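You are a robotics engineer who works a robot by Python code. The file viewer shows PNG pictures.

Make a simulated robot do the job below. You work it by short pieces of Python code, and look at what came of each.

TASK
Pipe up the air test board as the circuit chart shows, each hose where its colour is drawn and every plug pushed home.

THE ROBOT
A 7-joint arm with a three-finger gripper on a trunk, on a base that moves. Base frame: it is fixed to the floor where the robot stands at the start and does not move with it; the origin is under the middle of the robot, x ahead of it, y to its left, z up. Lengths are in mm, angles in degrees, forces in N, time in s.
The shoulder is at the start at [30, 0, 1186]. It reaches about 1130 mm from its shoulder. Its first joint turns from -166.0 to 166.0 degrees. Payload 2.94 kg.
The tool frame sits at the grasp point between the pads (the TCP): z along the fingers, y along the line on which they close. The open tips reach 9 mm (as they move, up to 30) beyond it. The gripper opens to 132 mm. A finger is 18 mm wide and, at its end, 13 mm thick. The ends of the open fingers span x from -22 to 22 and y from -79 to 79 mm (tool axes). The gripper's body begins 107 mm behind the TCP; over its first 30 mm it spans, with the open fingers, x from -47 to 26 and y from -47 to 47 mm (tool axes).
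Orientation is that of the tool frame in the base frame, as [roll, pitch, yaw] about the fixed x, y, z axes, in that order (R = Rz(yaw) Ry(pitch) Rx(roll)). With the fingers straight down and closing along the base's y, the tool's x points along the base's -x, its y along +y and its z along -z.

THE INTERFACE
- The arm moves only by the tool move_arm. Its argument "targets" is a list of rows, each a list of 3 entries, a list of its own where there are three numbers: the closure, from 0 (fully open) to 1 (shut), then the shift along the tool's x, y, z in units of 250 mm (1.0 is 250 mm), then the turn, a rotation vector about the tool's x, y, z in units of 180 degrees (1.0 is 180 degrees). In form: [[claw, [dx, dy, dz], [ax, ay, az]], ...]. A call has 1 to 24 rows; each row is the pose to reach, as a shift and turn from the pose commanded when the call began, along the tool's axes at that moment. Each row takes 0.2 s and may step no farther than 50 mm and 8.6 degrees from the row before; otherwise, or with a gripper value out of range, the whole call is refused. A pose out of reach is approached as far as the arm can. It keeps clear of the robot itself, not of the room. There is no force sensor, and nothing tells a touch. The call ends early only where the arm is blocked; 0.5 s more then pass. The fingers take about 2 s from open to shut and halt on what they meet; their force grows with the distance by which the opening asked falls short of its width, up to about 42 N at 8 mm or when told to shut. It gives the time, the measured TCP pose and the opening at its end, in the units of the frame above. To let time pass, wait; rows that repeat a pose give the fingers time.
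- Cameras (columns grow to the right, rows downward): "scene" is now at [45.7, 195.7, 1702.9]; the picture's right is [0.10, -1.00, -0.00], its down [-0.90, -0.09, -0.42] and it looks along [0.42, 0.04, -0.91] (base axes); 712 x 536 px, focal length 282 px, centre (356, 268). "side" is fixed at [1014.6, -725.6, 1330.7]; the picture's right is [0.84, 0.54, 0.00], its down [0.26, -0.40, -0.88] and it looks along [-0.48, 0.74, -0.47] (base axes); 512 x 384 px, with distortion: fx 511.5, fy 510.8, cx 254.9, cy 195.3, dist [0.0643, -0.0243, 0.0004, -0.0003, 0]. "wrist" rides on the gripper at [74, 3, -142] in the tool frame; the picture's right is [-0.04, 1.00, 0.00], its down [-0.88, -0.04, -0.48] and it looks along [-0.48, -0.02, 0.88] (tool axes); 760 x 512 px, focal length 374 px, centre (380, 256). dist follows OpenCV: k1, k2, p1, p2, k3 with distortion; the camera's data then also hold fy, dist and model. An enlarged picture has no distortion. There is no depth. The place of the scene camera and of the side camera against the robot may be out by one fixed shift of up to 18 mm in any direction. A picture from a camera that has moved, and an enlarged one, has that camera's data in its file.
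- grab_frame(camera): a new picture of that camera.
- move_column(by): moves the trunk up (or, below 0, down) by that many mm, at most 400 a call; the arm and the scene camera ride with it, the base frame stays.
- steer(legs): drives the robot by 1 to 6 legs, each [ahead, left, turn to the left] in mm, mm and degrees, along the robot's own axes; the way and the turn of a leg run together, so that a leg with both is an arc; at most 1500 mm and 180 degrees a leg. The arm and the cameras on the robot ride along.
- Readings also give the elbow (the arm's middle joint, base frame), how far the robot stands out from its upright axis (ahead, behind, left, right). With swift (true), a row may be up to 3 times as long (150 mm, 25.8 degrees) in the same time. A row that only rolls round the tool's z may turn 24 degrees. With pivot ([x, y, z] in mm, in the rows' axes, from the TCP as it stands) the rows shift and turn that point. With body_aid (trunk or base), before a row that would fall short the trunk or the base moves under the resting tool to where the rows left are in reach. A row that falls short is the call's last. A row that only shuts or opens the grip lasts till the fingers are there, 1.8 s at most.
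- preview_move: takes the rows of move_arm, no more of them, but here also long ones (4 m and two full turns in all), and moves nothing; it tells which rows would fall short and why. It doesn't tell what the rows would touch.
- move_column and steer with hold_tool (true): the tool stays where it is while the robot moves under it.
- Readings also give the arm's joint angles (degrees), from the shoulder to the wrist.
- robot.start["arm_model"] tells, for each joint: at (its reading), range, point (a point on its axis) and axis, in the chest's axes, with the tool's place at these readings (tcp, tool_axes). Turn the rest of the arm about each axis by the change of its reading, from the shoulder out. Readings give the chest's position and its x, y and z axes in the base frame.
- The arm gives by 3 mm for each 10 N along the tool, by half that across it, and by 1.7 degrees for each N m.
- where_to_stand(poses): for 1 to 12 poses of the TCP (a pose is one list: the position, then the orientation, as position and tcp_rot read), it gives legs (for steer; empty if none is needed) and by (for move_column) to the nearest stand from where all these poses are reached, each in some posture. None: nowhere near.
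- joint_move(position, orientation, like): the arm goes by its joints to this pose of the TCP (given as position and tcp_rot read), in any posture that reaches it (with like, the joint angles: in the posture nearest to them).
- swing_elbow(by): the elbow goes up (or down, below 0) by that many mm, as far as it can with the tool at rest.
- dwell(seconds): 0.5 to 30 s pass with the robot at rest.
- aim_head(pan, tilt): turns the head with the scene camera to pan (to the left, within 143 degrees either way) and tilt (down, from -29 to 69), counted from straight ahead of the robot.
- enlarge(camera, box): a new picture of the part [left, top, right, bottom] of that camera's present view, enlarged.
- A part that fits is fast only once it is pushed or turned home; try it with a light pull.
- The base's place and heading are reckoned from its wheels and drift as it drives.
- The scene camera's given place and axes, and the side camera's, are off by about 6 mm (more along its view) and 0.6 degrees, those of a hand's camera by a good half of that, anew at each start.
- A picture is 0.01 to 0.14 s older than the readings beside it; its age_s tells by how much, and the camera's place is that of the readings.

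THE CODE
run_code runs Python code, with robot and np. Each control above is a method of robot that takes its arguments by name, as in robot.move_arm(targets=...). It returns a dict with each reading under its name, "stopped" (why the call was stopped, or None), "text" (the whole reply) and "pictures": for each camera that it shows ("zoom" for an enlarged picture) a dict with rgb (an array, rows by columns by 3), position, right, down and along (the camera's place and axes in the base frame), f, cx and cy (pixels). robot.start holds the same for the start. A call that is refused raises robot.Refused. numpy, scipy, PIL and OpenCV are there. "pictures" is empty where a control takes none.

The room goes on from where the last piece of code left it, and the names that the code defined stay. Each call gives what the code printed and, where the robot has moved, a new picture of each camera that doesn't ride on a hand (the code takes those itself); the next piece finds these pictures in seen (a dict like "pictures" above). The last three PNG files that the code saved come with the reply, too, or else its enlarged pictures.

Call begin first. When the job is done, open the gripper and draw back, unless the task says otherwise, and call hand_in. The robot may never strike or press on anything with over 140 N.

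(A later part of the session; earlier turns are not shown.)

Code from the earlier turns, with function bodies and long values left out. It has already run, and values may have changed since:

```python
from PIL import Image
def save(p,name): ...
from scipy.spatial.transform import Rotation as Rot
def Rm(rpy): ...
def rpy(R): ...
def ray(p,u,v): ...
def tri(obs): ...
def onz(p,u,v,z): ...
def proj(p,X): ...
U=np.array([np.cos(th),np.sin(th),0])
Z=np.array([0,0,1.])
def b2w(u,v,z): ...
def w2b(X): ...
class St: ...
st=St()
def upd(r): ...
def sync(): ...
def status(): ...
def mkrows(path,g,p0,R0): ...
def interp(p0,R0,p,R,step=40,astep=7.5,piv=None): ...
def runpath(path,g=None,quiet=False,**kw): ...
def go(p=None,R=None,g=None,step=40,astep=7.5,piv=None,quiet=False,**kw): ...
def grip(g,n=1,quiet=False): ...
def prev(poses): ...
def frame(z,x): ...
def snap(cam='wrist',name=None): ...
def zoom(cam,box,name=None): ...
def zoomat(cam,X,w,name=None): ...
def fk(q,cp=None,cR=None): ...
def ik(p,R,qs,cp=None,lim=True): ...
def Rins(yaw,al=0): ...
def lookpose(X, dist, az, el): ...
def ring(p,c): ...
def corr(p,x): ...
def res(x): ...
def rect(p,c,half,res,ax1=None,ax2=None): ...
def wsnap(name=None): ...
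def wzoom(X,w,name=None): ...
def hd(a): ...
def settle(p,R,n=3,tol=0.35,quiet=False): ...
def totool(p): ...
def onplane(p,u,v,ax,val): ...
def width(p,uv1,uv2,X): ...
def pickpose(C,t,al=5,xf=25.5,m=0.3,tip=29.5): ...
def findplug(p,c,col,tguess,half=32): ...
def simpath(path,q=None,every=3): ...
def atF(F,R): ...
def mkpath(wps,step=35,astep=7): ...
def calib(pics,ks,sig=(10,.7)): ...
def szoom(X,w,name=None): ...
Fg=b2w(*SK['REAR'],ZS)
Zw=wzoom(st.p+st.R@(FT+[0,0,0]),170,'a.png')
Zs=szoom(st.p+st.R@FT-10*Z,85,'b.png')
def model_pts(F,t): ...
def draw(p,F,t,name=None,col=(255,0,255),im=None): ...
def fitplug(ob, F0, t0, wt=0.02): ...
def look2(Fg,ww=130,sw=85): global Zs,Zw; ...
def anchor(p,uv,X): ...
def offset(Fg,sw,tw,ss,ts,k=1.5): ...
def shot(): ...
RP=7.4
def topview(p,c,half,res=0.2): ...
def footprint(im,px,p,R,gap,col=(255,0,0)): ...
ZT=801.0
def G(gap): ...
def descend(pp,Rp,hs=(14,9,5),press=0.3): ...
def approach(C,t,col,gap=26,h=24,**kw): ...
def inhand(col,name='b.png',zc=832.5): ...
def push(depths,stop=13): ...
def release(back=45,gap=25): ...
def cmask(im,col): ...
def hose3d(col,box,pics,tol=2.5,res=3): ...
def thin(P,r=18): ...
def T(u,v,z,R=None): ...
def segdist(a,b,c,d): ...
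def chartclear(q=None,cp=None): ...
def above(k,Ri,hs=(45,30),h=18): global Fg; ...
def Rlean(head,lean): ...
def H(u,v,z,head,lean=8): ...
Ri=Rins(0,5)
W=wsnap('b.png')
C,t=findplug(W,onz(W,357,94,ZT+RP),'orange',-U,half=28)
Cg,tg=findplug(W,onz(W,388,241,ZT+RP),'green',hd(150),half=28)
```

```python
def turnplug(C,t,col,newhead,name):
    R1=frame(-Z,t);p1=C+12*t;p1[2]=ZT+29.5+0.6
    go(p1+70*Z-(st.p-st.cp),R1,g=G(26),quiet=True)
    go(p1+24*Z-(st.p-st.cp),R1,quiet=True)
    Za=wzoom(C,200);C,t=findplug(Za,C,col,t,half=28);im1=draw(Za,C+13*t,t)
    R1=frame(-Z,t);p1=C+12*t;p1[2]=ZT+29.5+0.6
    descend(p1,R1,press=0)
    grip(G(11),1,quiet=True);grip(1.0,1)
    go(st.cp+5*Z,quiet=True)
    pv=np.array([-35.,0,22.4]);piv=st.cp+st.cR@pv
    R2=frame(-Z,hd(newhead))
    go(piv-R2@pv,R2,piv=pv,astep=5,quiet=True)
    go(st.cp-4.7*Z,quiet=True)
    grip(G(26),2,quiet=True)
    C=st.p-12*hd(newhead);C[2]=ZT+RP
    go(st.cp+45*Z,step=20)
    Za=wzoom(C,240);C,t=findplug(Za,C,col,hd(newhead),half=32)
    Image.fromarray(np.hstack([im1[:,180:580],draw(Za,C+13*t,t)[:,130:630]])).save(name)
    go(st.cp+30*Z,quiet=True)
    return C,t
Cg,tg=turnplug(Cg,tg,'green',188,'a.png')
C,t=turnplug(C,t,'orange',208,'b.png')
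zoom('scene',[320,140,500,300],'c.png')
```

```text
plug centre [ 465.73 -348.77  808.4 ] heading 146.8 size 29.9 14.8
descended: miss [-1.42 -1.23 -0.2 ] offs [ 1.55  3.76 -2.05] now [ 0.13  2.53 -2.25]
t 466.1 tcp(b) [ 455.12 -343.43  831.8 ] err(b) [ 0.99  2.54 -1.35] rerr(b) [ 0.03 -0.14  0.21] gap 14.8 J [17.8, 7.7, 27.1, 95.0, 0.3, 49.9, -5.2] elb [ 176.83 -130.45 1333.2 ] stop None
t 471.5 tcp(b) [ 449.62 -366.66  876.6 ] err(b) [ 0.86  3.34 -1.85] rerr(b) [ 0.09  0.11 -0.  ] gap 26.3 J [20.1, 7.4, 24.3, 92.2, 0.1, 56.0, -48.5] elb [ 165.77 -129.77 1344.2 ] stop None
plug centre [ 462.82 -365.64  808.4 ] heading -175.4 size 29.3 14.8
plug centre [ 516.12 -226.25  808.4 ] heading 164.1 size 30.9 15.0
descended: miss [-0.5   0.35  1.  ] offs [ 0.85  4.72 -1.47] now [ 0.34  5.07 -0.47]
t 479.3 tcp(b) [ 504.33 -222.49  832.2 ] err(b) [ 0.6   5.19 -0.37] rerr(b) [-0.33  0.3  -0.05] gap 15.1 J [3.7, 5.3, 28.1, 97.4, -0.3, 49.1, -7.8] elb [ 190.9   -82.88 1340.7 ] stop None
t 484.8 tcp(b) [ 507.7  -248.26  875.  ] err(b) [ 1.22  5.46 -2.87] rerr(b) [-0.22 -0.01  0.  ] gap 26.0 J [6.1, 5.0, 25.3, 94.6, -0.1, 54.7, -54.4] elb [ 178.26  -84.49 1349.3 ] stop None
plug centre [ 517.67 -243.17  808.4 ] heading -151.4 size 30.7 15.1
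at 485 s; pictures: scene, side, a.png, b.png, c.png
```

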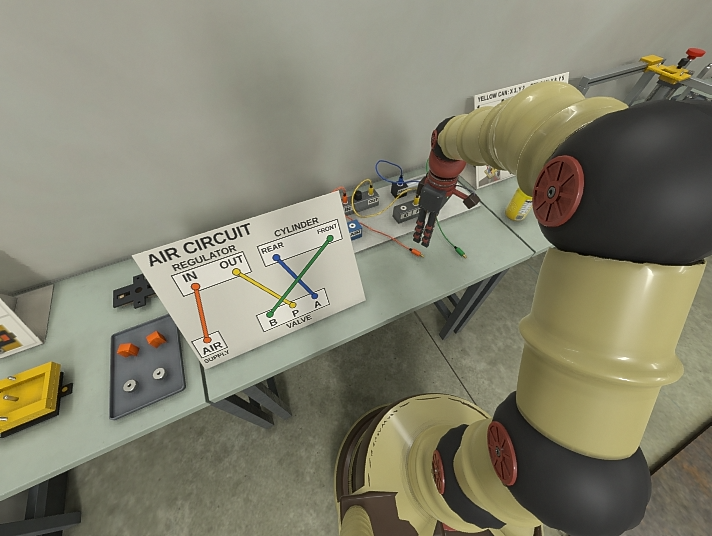

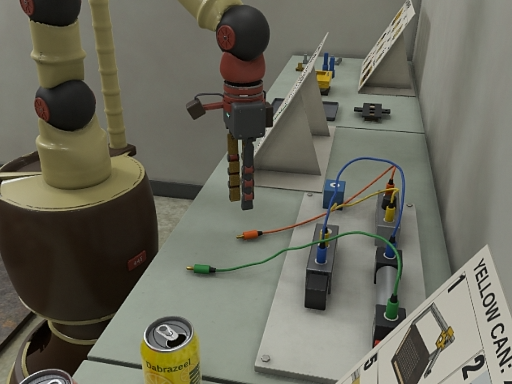

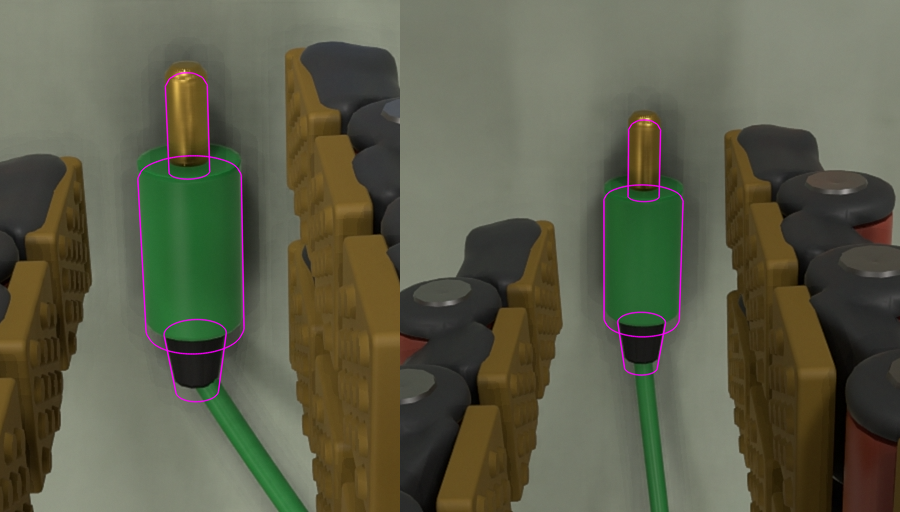

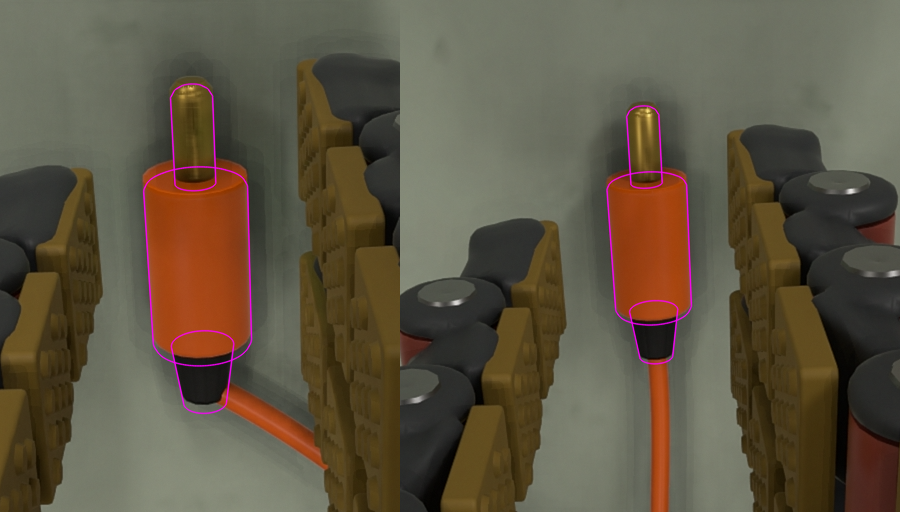

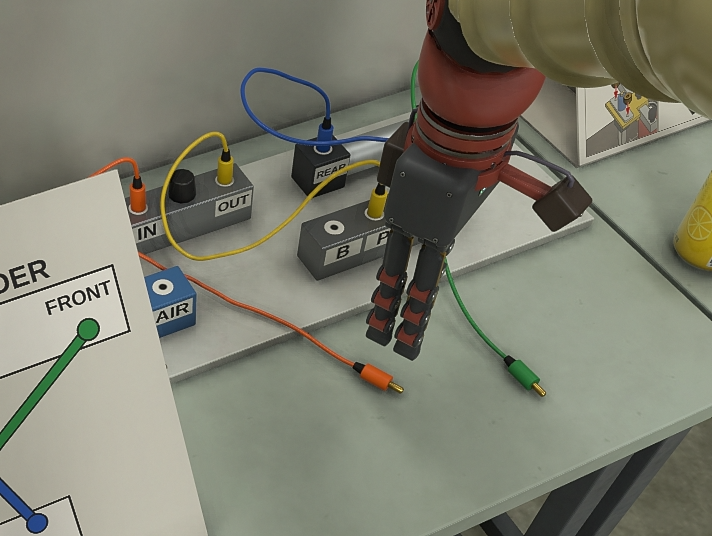

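```python
go(st.cp+10*Z,frame(-Z,hd(118)),quiet=True)
C,t=approach(C,t,'orange',gap=25)
pp,Rp=pickpose(C,t,m=0.0,xf=25.0)
descend(pp,Rp,press=0.8)
go(st.cp-0.6*Z)
f=inhand('orange');status()
```

```text
plug centre [ 518.78 -244.64  808.4 ] heading -151.6 size 29.6 15.0
descended: miss [-0.06  0.66 -0.01] offs [ 1.93  2.84 -2.29] now [ 1.87  3.5  -1.49]
t 496.2 tcp(b) [ 529.67 -236.45  831.9 ] err(b) [ 0.35  4.28 -1.29] rerr(b) [-0.05  0.09  0.19] gap 25.1 J [2.1, 10.6, 27.1, 90.5, -4.7, 54.9, 131.9] elb [ 223.49  -91.63 1326.4 ] stop None
plug centre [ 518.26 -243.89  808.4 ] heading -151.5 size 30.0 15.1
F in tool [-24.33   1.05  26.37] [-1.   -0.    0.09]
t 496.2 tcp(b) [ 529.67 -236.45  831.9 ] err(b) [ 0.35  4.28 -1.29] rerr(b) [-0.05  0.09  0.19] gap 25.1 J [2.1, 10.6, 27.1, 90.5, -4.7, 54.9, 131.9] elb [ 223.49  -91.63 1326.4 ] stop None
at 496 s; pictures: scene, side, a.png, b.png
```

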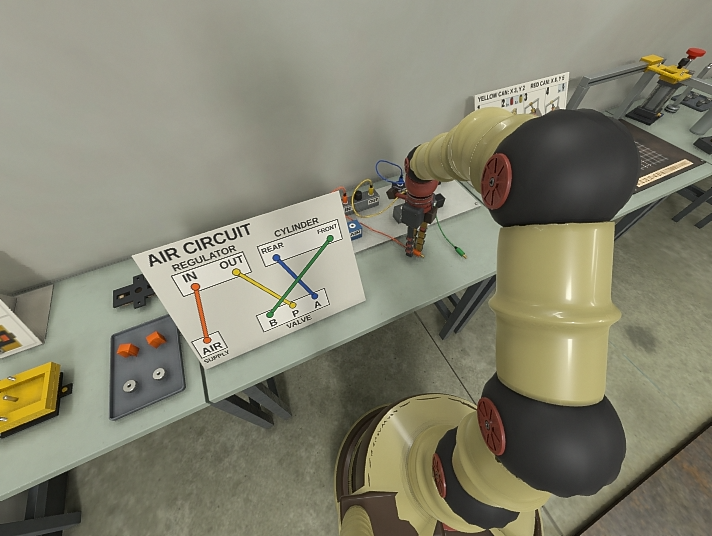

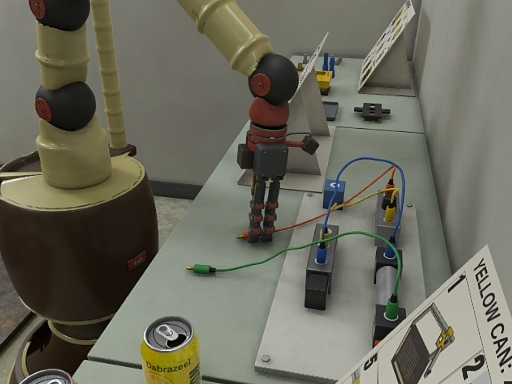

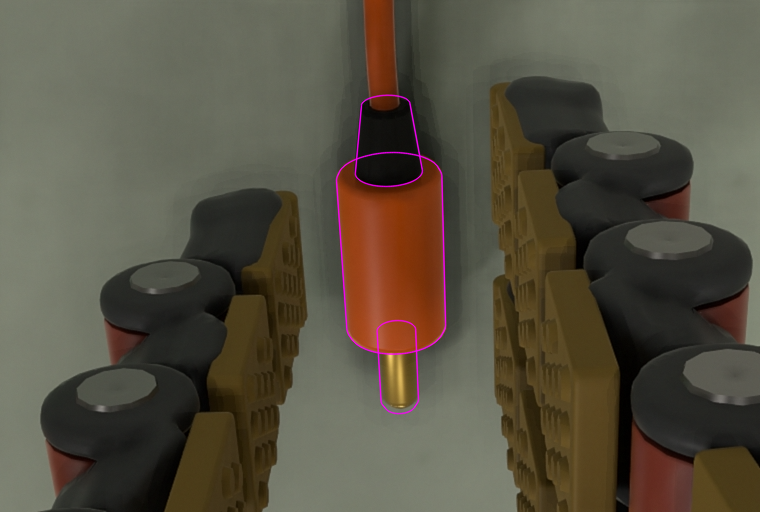

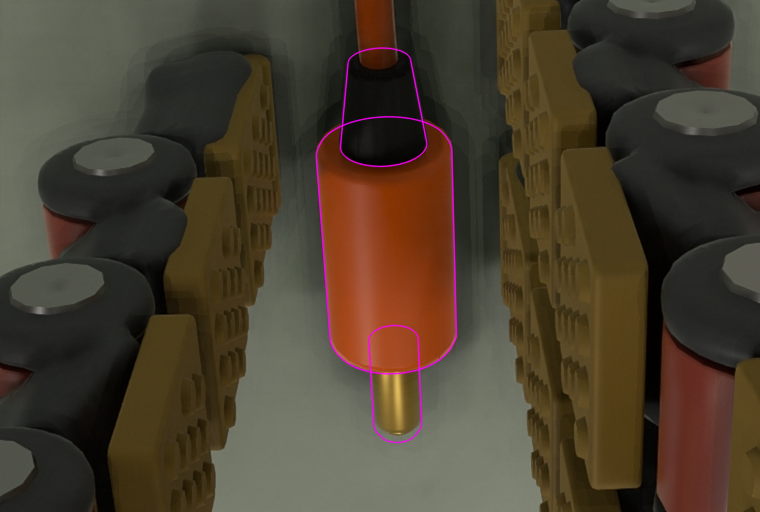

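```python
go(st.cp-0.5*t+0.7*st.R[:,1],quiet=True)
grip(G(11),1,quiet=True);grip(1.0,2)
go(st.cp+20*Z)
Zf=wzoom(st.p+st.R@np.array([-13,0,26]),150,'a.png')
FT=np.array([-27.,0,26.6]);Ri=Rins(20,5)
path=mkpath([atF(b2w(515,-200,930),Rp),atF(b2w(570,-160,950),Ri),atF(b2w(625,-115,915),Ri)],step=18,astep=5)
q=np.array(st.last['joint angles']);mn=[]
for p,R in path:
    q,e=ik(p,R,q);mn.append(chartclear(q))
print(np.min(mn,0),q.round(0),e)
assert np.min(mn)>75
runpath(path)
W=wsnap('b.png');zoom('side',[230,110,450,275],'c.png')
```

```text
t 498.5 tcp(b) [ 531.54 -236.29  832.2 ] err(b) [ 1.44  4.82 -0.99] rerr(b) [-0.06  0.31  0.18] gap 14.8 J [2.0, 10.9, 27.0, 90.2, -4.9, 55.1, 132.0] elb [ 223.2   -91.84 1323.4 ] stop None
t 499.2 tcp(b) [ 531.64 -237.17  851.3 ] err(b) [ 1.54  3.93 -1.89] rerr(b) [-0.1   0.18  0.09] gap 14.8 J [2.1, 9.9, 26.0, 89.9, -4.7, 57.3, 131.7] elb [ 217.22  -88.99 1330.4 ] stop None
[347 201 134 125] [ 12.   6.  29. 122. 124.  72.  19.] 0.00014085158266118308
t 506.3 tcp(b) [ 604.37 -120.67  940.6 ] err(b) [ 2.06  2.58 -3.62] rerr(b) [ 0.11 -0.07 -0.  ] gap 14.8 J [11.5, -17.6, 63.6, 101.4, 121.1, 66.3, 27.6] elb [ 131.51  -75.41 1291.  ] stop None
at 506 s; pictures: scene, side, a.png, b.png, c.png
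```

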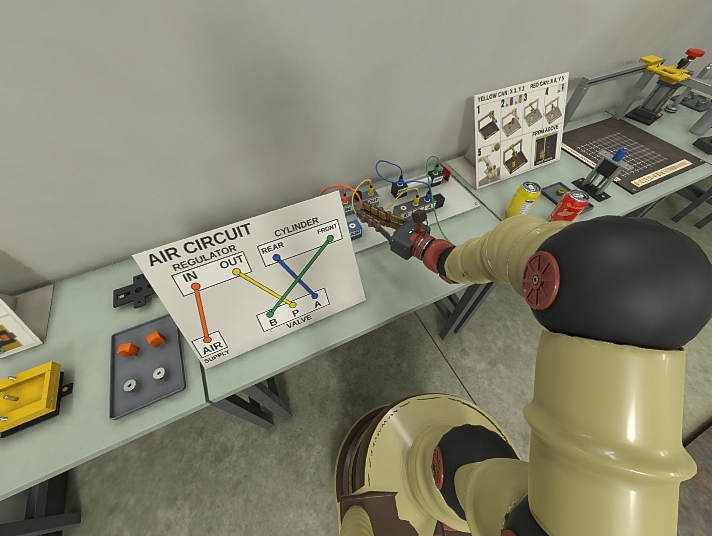

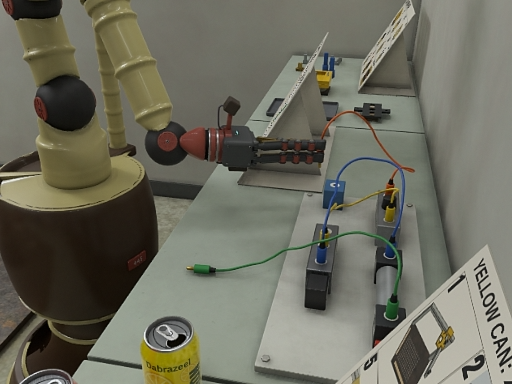

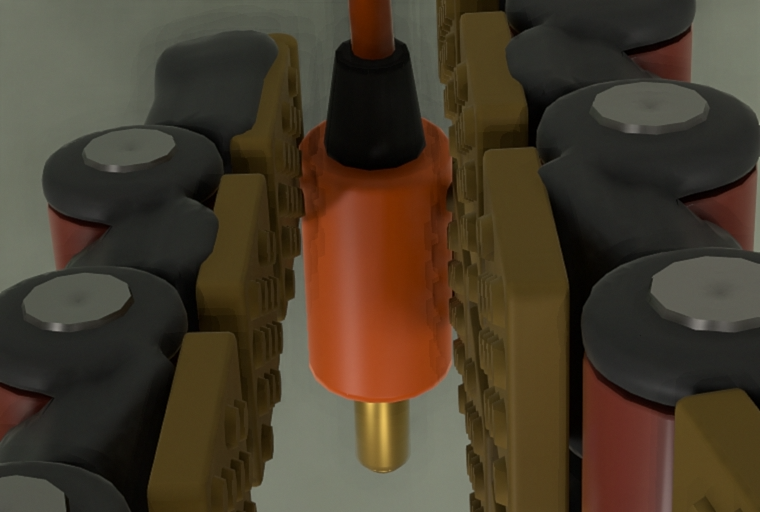

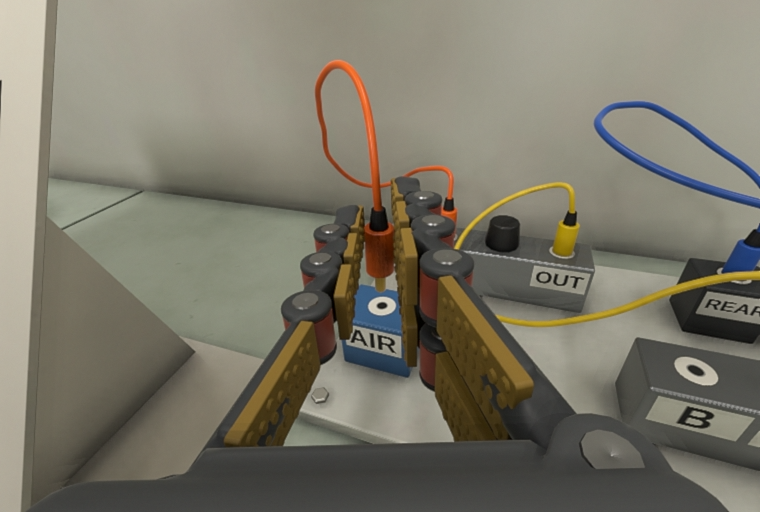

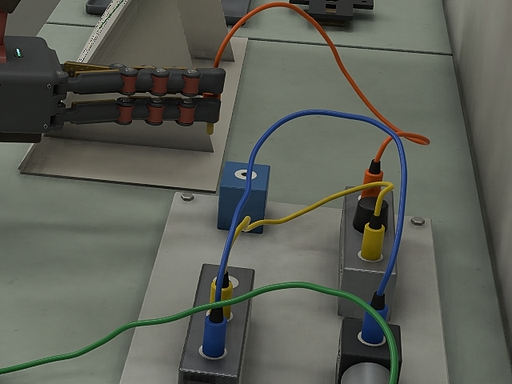

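```python
above('AIR',Ri,hs=(40,27));print(chartclear())
```

```text
t 508.7 tcp(b) [ 636.38 -106.5   904.1 ] err(b) [ 0.41  3.55 -0.89] rerr(b) [0.08 0.03 0.2 ] gap 14.8 J [7.5, -11.5, 66.2, 95.9, 126.2, 66.3, 23.4] elb [ 170.25  -82.81 1268.9 ] stop None
F [-0.76 -0.67 19.85]
[348, 202, 118, 129]
at 509 s; pictures: scene, side, a.png, b.png
```

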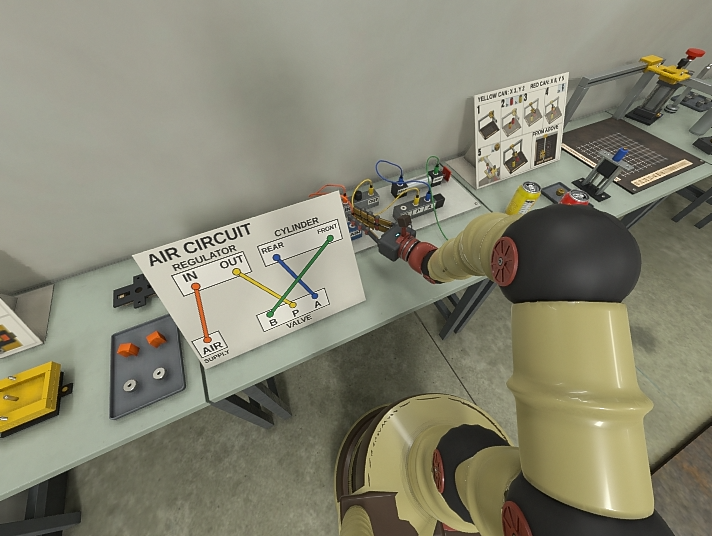

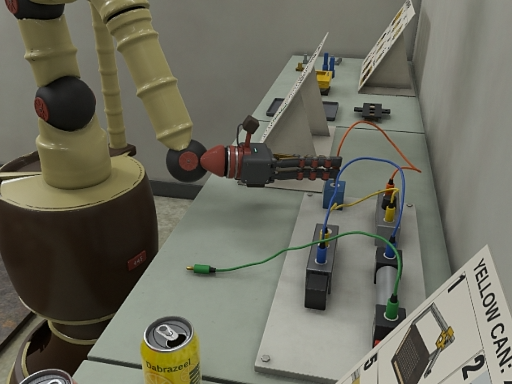

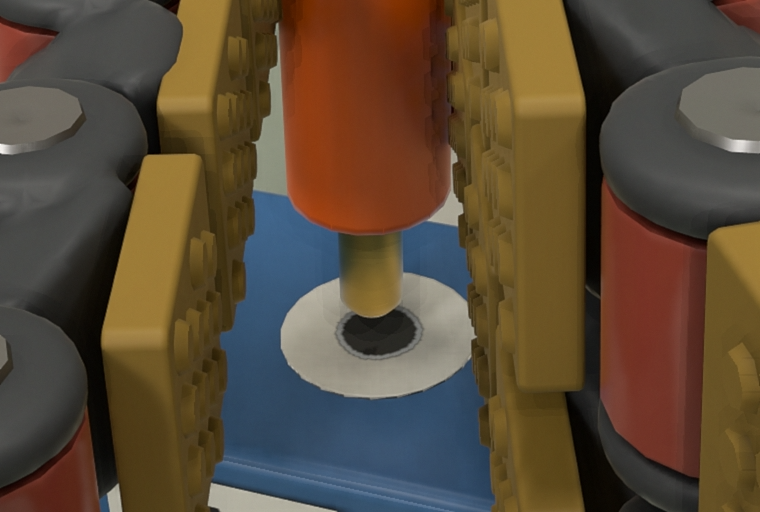

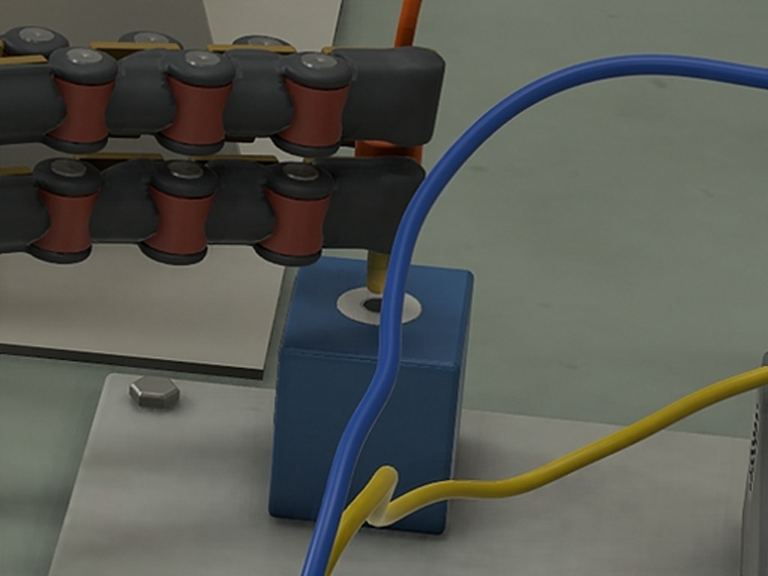

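```python
d=offset(Fg,(379,331),(371,288),(379,305),(379.5,281))
o0=st.p-st.cp
go(st.cp-d*[1,1,0]-(d[2]-4)*Z)
off0=(o0+st.p-st.cp)/2; cz0=st.cp[2]
push([3,6,9,12,15,18,21,23,25,27],stop=10.5)
look2(Fg)
```

```text
tip ball rel. to port [-0.45  0.43  5.64] [0.16, 0.16]
t 509.3 tcp(b) [ 639.39 -108.15  900.  ] err(b) [ 2.98  2.33 -3.35] rerr(b) [ 0.09  0.03 -0.  ] gap 14.8 J [7.5, -11.1, 66.3, 95.6, 126.2, 66.4, 23.3] elb [ 175.16  -86.23 1266.5 ] stop None
cmd 3 give [ 0.8  1.1 -0.2] rot [0.  0.1 0.2] Fz 13.7
cmd 6 give [-0.2  0.2 -0.3] rot [ 0.1 -0.2  0.1] Fz 10.7
cmd 9 give [-0.1  1.1  2.4] rot [ 0.2 -0.3  0.1] Fz 10.5
cmd 12 give [-0.8  0.4  1.6] rot [ 0.2 -0.4  0.2] Fz 6.7
cmd 15 give [-1.4  1.   4.8] rot [ 0.2 -0.5  0.2] Fz 7.0
cmd 18 give [-0.6  0.7  3. ] rot [ 0.3 -0.3  0.1] Fz 2.1
cmd 21 give [-0.9  1.4  5.2] rot [ 0.3 -0.6  0.2] Fz 1.4
cmd 23 give [-0.9  1.3  7.1] rot [ 0.4 -0.6  0.5] Fz 1.3
cmd 25 give [-0.8  1.3  9. ] rot [ 0.4 -0.8  0.4] Fz 1.3
cmd 27 give [-0.6  1.5 10.7] rot [ 0.4 -1.4  0.3] Fz 1.2
at 514 s; pictures: scene, side, c.png, a.png, b.png
```

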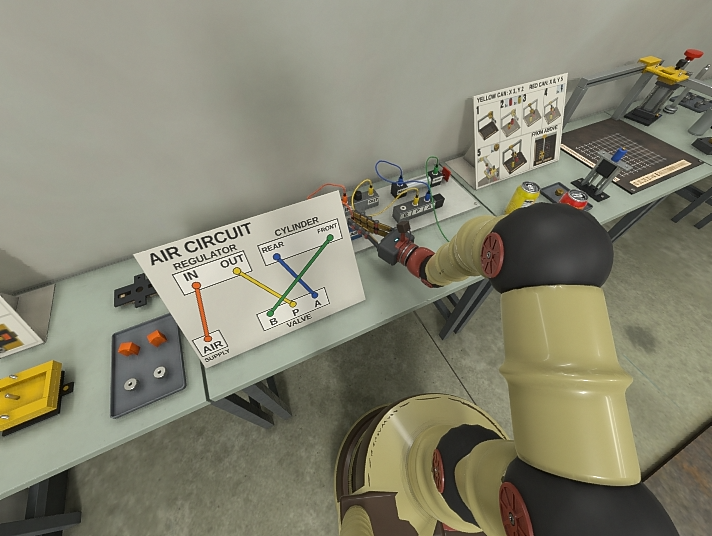

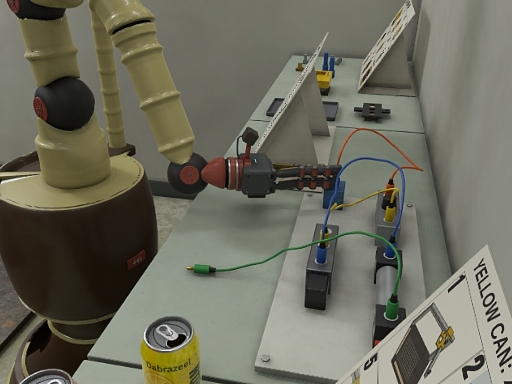

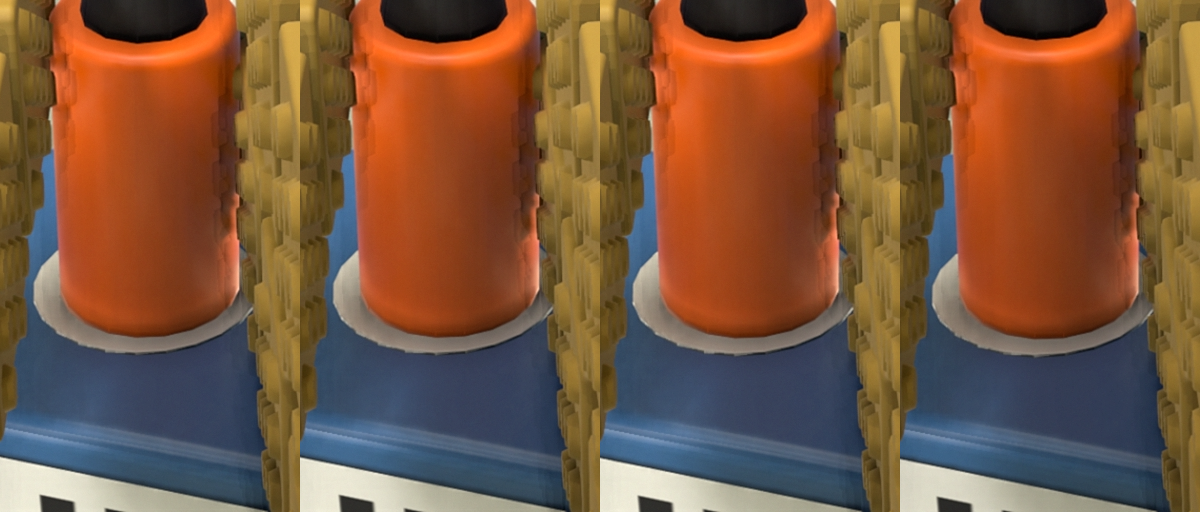

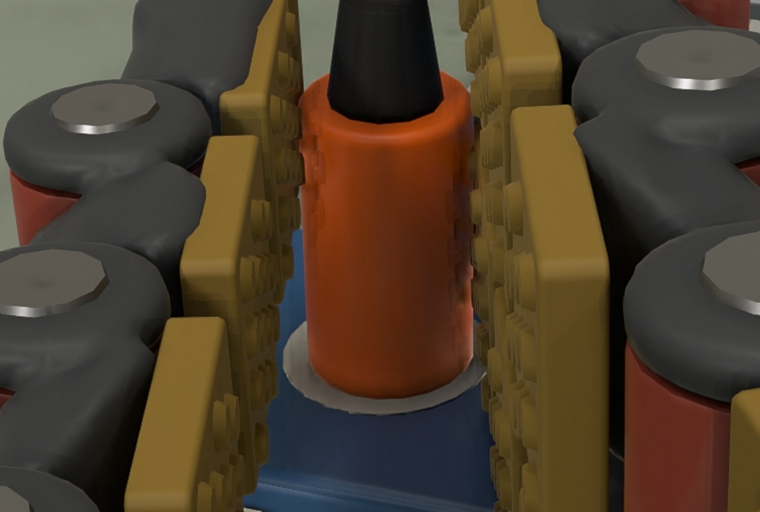

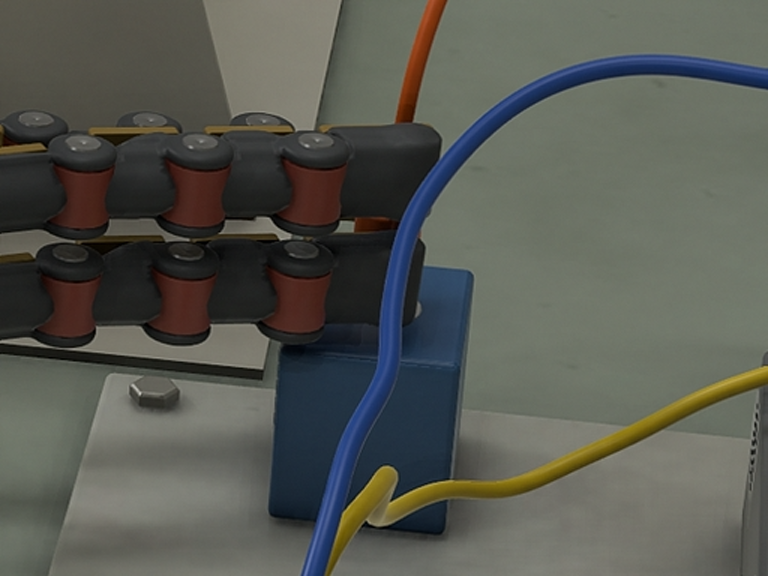

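```python
release(gap=25)
Zkeep=Zw
FT=np.array([-26.,0,26.5])
runpath(mkpath([atF(b2w(580,-140,910),Ri),atF(b2w(540,-230,960),Ri),atF(b2w(480,-340,950),frame(-Z,hd(45)))],step=25))
C,t=approach(Cg,tg,'green',gap=25)
pp,Rp=pickpose(C,t,m=0.0,xf=25.0)
descend(pp,Rp,press=0.8)
go(st.cp-0.6*Z)
f=inhand('green');status();save(Zkeep,'c.png')
```

```text
pull: rose 0.2 give [ 0.3  1.7 -3.3]
t 519.0 tcp(b) [ 595.93 -122.46  886.8 ] err(b) [ 1.8   3.41 -3.22] rerr(b) [ 0.01  0.   -0.  ] gap 25.0 J [12.6, -12.9, 67.7, 99.4, 122.4, 70.3, 21.5] elb [ 157.96  -94.68 1264.2 ] stop None
t 524.2 tcp(b) [ 501.89 -317.01  975.1 ] err(b) [ 3.5  4.6 -1.4] rerr(b) [-0.28 -0.14  0.  ] gap 25.0 J [12.8, 2.4, 27.4, 80.5, 0.0, 69.2, 102.0] elb [ 158.9   -94.18 1351.1 ] stop None
plug centre [ 464.44 -365.45  808.4 ] heading -175.4 size 28.9 14.7
descended: miss [ 0.27 -0.57 -0.21] offs [ 1.7   4.29 -2.37] now [ 1.97  3.72 -1.77]
t 531.4 tcp(b) [ 478.59 -365.01  831.9 ] err(b) [ 1.72  3.6  -1.37] rerr(b) [0.08 0.31 0.02] gap 25.0 J [16.5, 10.3, 33.6, 81.3, -3.9, 58.6, 140.7] elb [ 209.97 -146.34 1304.2 ] stop None
plug centre [ 463.22 -365.29  808.4 ] heading -175.1 size 29.5 14.8
F in tool [-25.99  -0.84  26.62] [-1.    0.01  0.09]
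t 531.4 tcp(b) [ 478.59 -365.01  831.9 ] err(b) [ 1.72  3.6  -1.37] rerr(b) [0.08 0.31 0.02] gap 25.0 J [16.5, 10.3, 33.6, 81.3, -3.9, 58.6, 140.7] elb [ 209.97 -146.34 1304.2 ] stop None
at 531 s; pictures: scene, side, a.png, b.png, c.png
```

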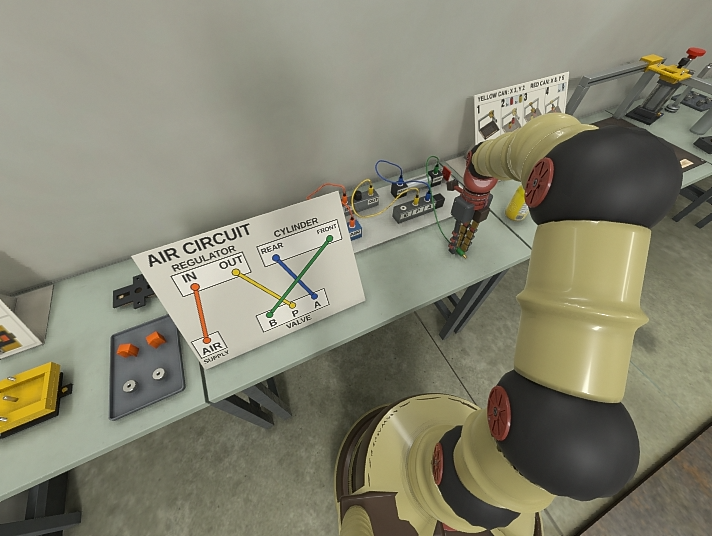

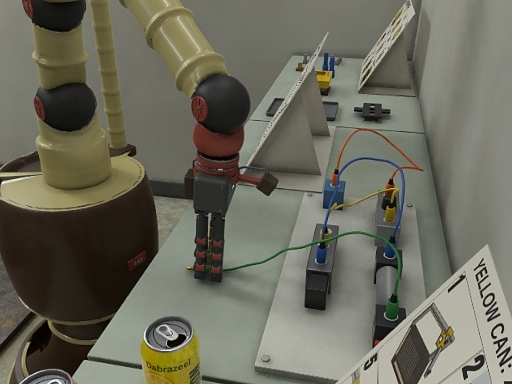

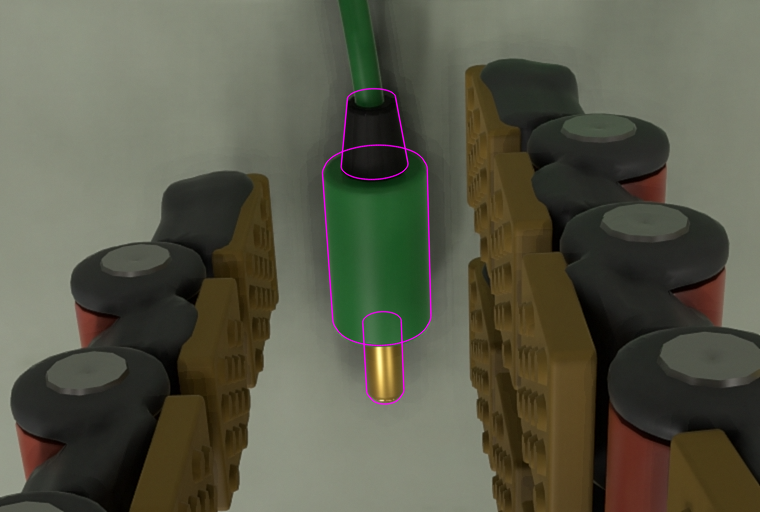

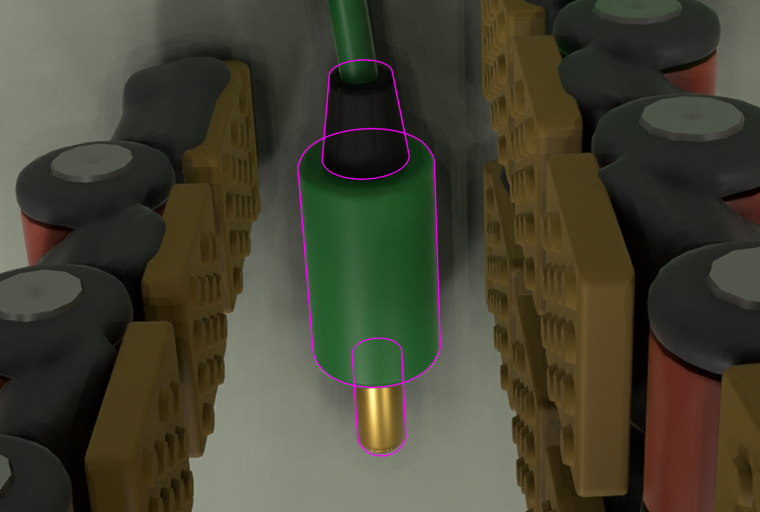

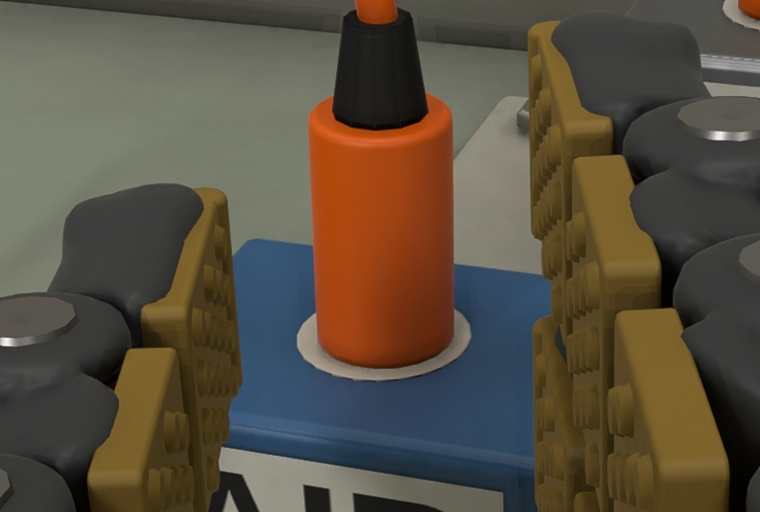

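```python
go(st.cp+1.0*t-0.6*st.R[:,1]+0.8*Z,quiet=True);go(st.cp-0.9*Z,quiet=True)
grip(G(11),1,quiet=True);grip(1.0,2)
go(st.cp+20*Z)
Zf=wzoom(st.p+st.R@np.array([-13,0,26]),150,'a.png')
FT=np.array([-27.,0,26.6]);Ri=Rins(0,5)
path=mkpath([atF(b2w(480,-370,940),Rp),atF(b2w(540,-330,980),Ri),atF(b2w(570,-280,960),Ri)],step=18,astep=5)
simpath(path,every=6)
runpath(path)
W=wsnap('b.png');zoom('scene',[320,140,500,300],'c.png')
```

```text
t 534.1 tcp(b) [ 477.33 -363.8   828.8 ] err(b) [ 1.5   4.3  -4.38] rerr(b) [-0.   -0.    0.13] gap 14.9 J [16.5, 9.9, 33.8, 81.7, -3.9, 58.0, 140.7] elb [ 209.57 -141.07 1307.9 ] stop None
t 534.8 tcp(b) [ 477.56 -365.48  850.5 ] err(b) [ 1.73  2.61 -2.68] rerr(b) [-0.09 -0.11  0.03] gap 14.9 J [16.5, 9.3, 32.7, 81.2, -3.7, 60.2, 140.5] elb [ 202.51 -137.39 1314.1 ] stop None
0 [ 17.   9.  32.  79.  -4.  63. 140.] 0.0 F [ 451. -370.  845.] wrist [ 504. -366. 1136.] elb [ 203. -141. 1312.]
6 [ 15.   9.  31.  68.  -3.  76. 141.] 0.0 F [ 480. -370.  940.] wrist [ 532. -366. 1231.] elb [ 201. -132. 1319.]
12 [ 22.  -5.  32.  86.  21.  52. 123.] 0.0 F [ 499. -357.  953.] wrist [ 407. -358. 1234.] elb [ 115.  -90. 1357.]
18 [ 31. -13.  33. 103.  69.  42.  78.] 0.0 F [ 518. -345.  965.] wrist [ 303. -348. 1169.] elb [  73.  -64. 1366.]
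24 [ 35.  -8.  35. 116. 113.  62.  35.] 0.0 F [ 537. -332.  978.] wrist [ 251. -333. 1054.] elb [  89.  -97. 1355.]
29 [ 27.  -6.  36. 120. 127.  66.  24.] 0.0 F [ 570. -280.  960.] wrist [ 279. -280. 1013.] elb [ 114. -102. 1349.]
t 542.0 tcp(b) [ 546.61 -275.66  987.  ] err(b) [ 0.76  4.34 -2.22] rerr(b) [ 0.02  0.3  -0.3 ] gap 14.9 J [26.2, -32.4, 69.5, 99.0, 121.1, 57.3, 36.5] elb [  63.23  -46.1  1283.  ] stop None
at 542 s; pictures: scene, side, a.png, b.png, c.png
```

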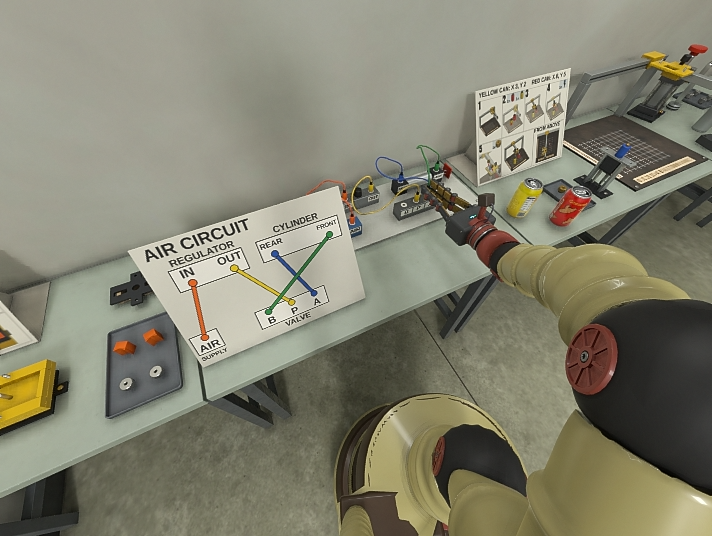

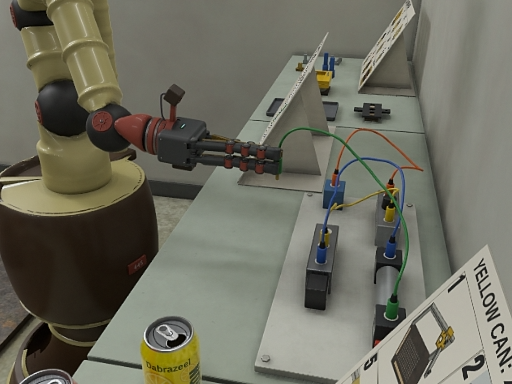

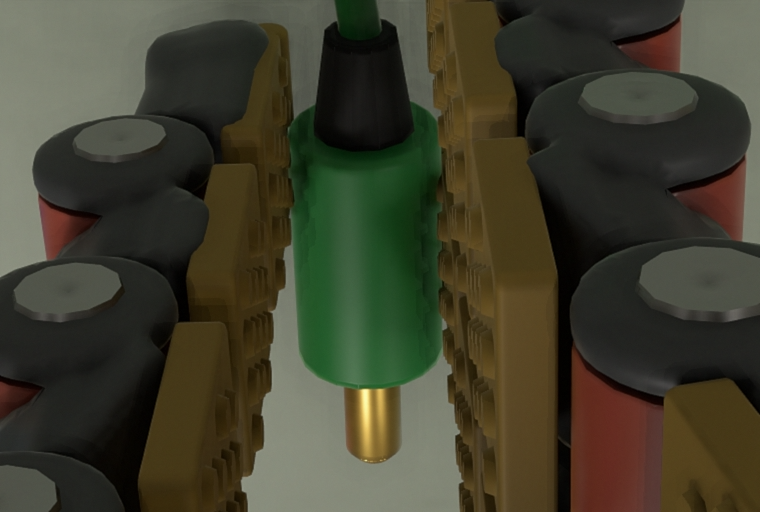

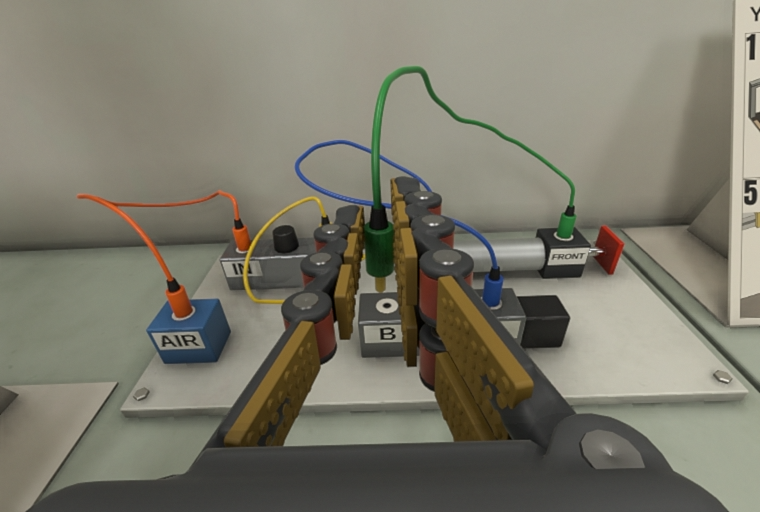

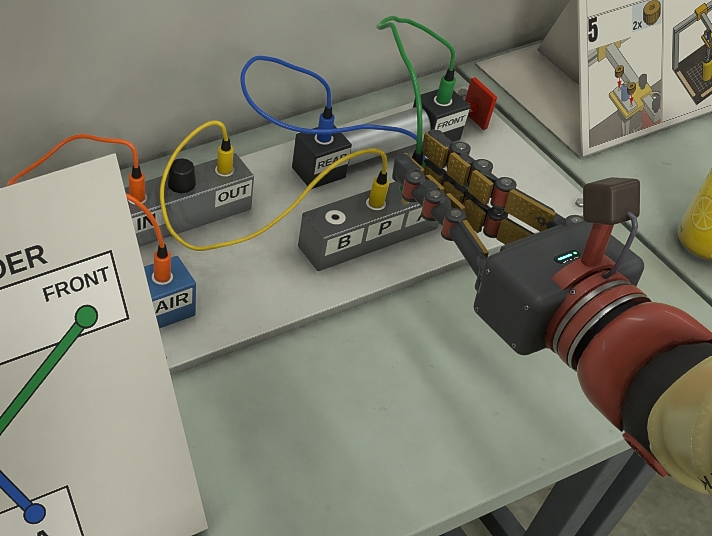

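```python
status()
runpath(mkpath([atF(b2w(600,-277,890)-(st.p-st.cp),Ri),atF(b2w(640,-277,882)-(st.p-st.cp),Ri)],step=12))
above('B',Ri,hs=(26,22))
status()
```

```text
t 542.0 tcp(b) [ 546.61 -275.66  987.  ] err(b) [ 0.76  4.34 -2.22] rerr(b) [ 0.02  0.3  -0.3 ] gap 14.9 J [26.2, -32.4, 69.5, 99.0, 121.1, 57.3, 36.5] elb [  63.23  -46.1  1283.  ] stop None
t 544.7 tcp(b) [ 616.88 -276.81  911.5 ] err(b) [ 1.78  4.53 -1.93] rerr(b) [-0.   0.2 -0. ] gap 14.9 J [19.4, -19.8, 75.7, 87.0, 131.3, 57.8, 27.0] elb [ 128.84  -96.17 1243.8 ] stop None
t 546.9 tcp(b) [ 634.62 -278.15  902.2 ] err(b) [ 1.64  4.14 -1.6 ] rerr(b) [-0.02  0.2  -0.2 ] gap 14.9 J [17.9, -17.4, 75.7, 84.3, 132.8, 56.9, 26.5] elb [ 141.35 -101.55 1231.6 ] stop None
F [-0.94 -0.96 17.86]
t 546.9 tcp(b) [ 634.62 -278.15  902.2 ] err(b) [ 1.64  4.14 -1.6 ] rerr(b) [-0.02  0.2  -0.2 ] gap 14.9 J [17.9, -17.4, 75.7, 84.3, 132.8, 56.9, 26.5] elb [ 141.35 -101.55 1231.6 ] stop None
at 547 s; pictures: scene, side, a.png, b.png
```

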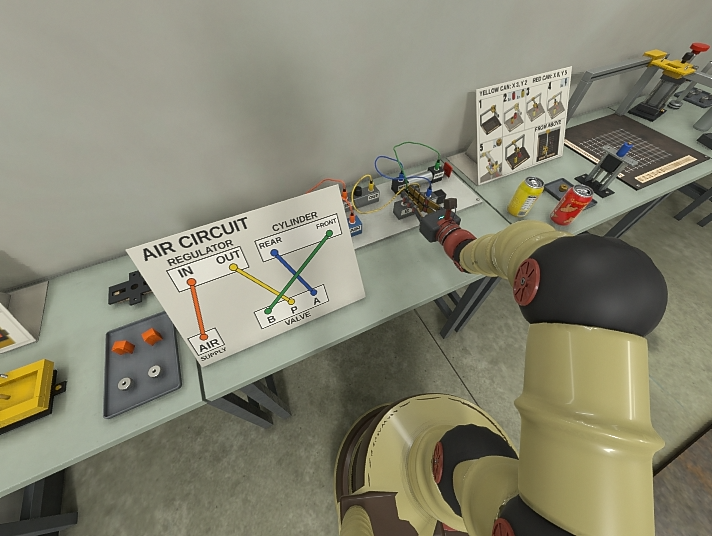

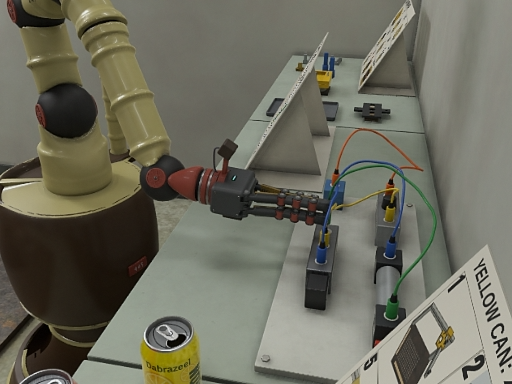

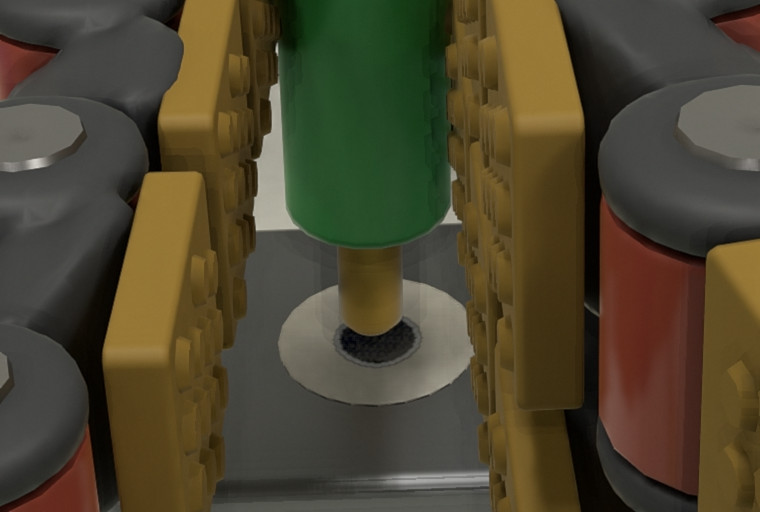

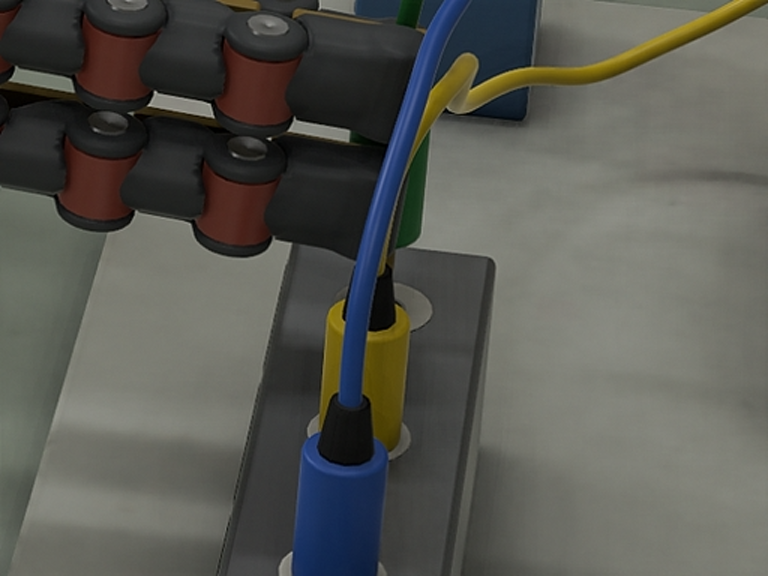

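```python
print(proj(Zs,Fg)*1.5, proj(Zw,Fg))
aw=anchor(Zw,(378,341),Fg)
obs=[(aw,'body',np.array([(279,60),(282,120),(286,200),(448,100),(450,150),(451,200)])),
     (aw,'tip',np.array([(338,260),(339,300),(402,260),(403,300)])),
     (Zs,'body',np.array([(429,150),(426,190),(423,228),(352,137)])/1.5)]
F,tt=fitplug(obs,Fg+18*Z,-Z,wt=0.1)
d=F+11*tt-Fg
print(F-Fg,tt,d, w2b(Fg+d)-w2b(Fg))
```

```text
[383.4  306.98] [384.16 355.19]
fit res [-0.1 -0.  -0.  -0.2  0.   0.1  0.   0.1  0.   0.1 -0.2 -0.   0.  -0.2]
[-1.26 -0.22 16.56] [-0.01  0.02 -1.  ] [-1.38 -0.05  5.56] [-1.31  0.43  5.56]
at 547 s; pictures: none, as the robot has not moved
```

```python
o0=st.p-st.cp; go(st.cp-d*[1,1,0]-(d[2]-4.3)*Z); off0=(o0+st.p-st.cp)/2; cz0=st.cp[2]
push([3,6,9,12],stop=6)
```

```text
t 547.4 tcp(b) [ 636.79 -276.6   899.2 ] err(b) [ 2.5   6.11 -3.34] rerr(b) [ 0.01  0.2  -0.  ] gap 14.9 J [17.9, -17.0, 75.8, 84.0, 132.9, 57.0, 26.3] elb [ 144.42 -101.61 1229.7 ] stop None
cmd 3 give [ 0.6 -1.1  0.5] rot [ 0.   0.3 -0.1] Fz 13.2
cmd 6 give [-0.7 -0.6  1. ] rot [ 0.1 -0.  -0.1] Fz 10.8
cmd 9 give [-0.4 -0.1  1.5] rot [ 0.2  0.2 -0.1] Fz 8.3
cmd 12 give [ 1.3 -0.3  2.5] rot [ 0.1  0.2 -0.1] Fz 6.3
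at 550 s; pictures: scene, side, c.png
```

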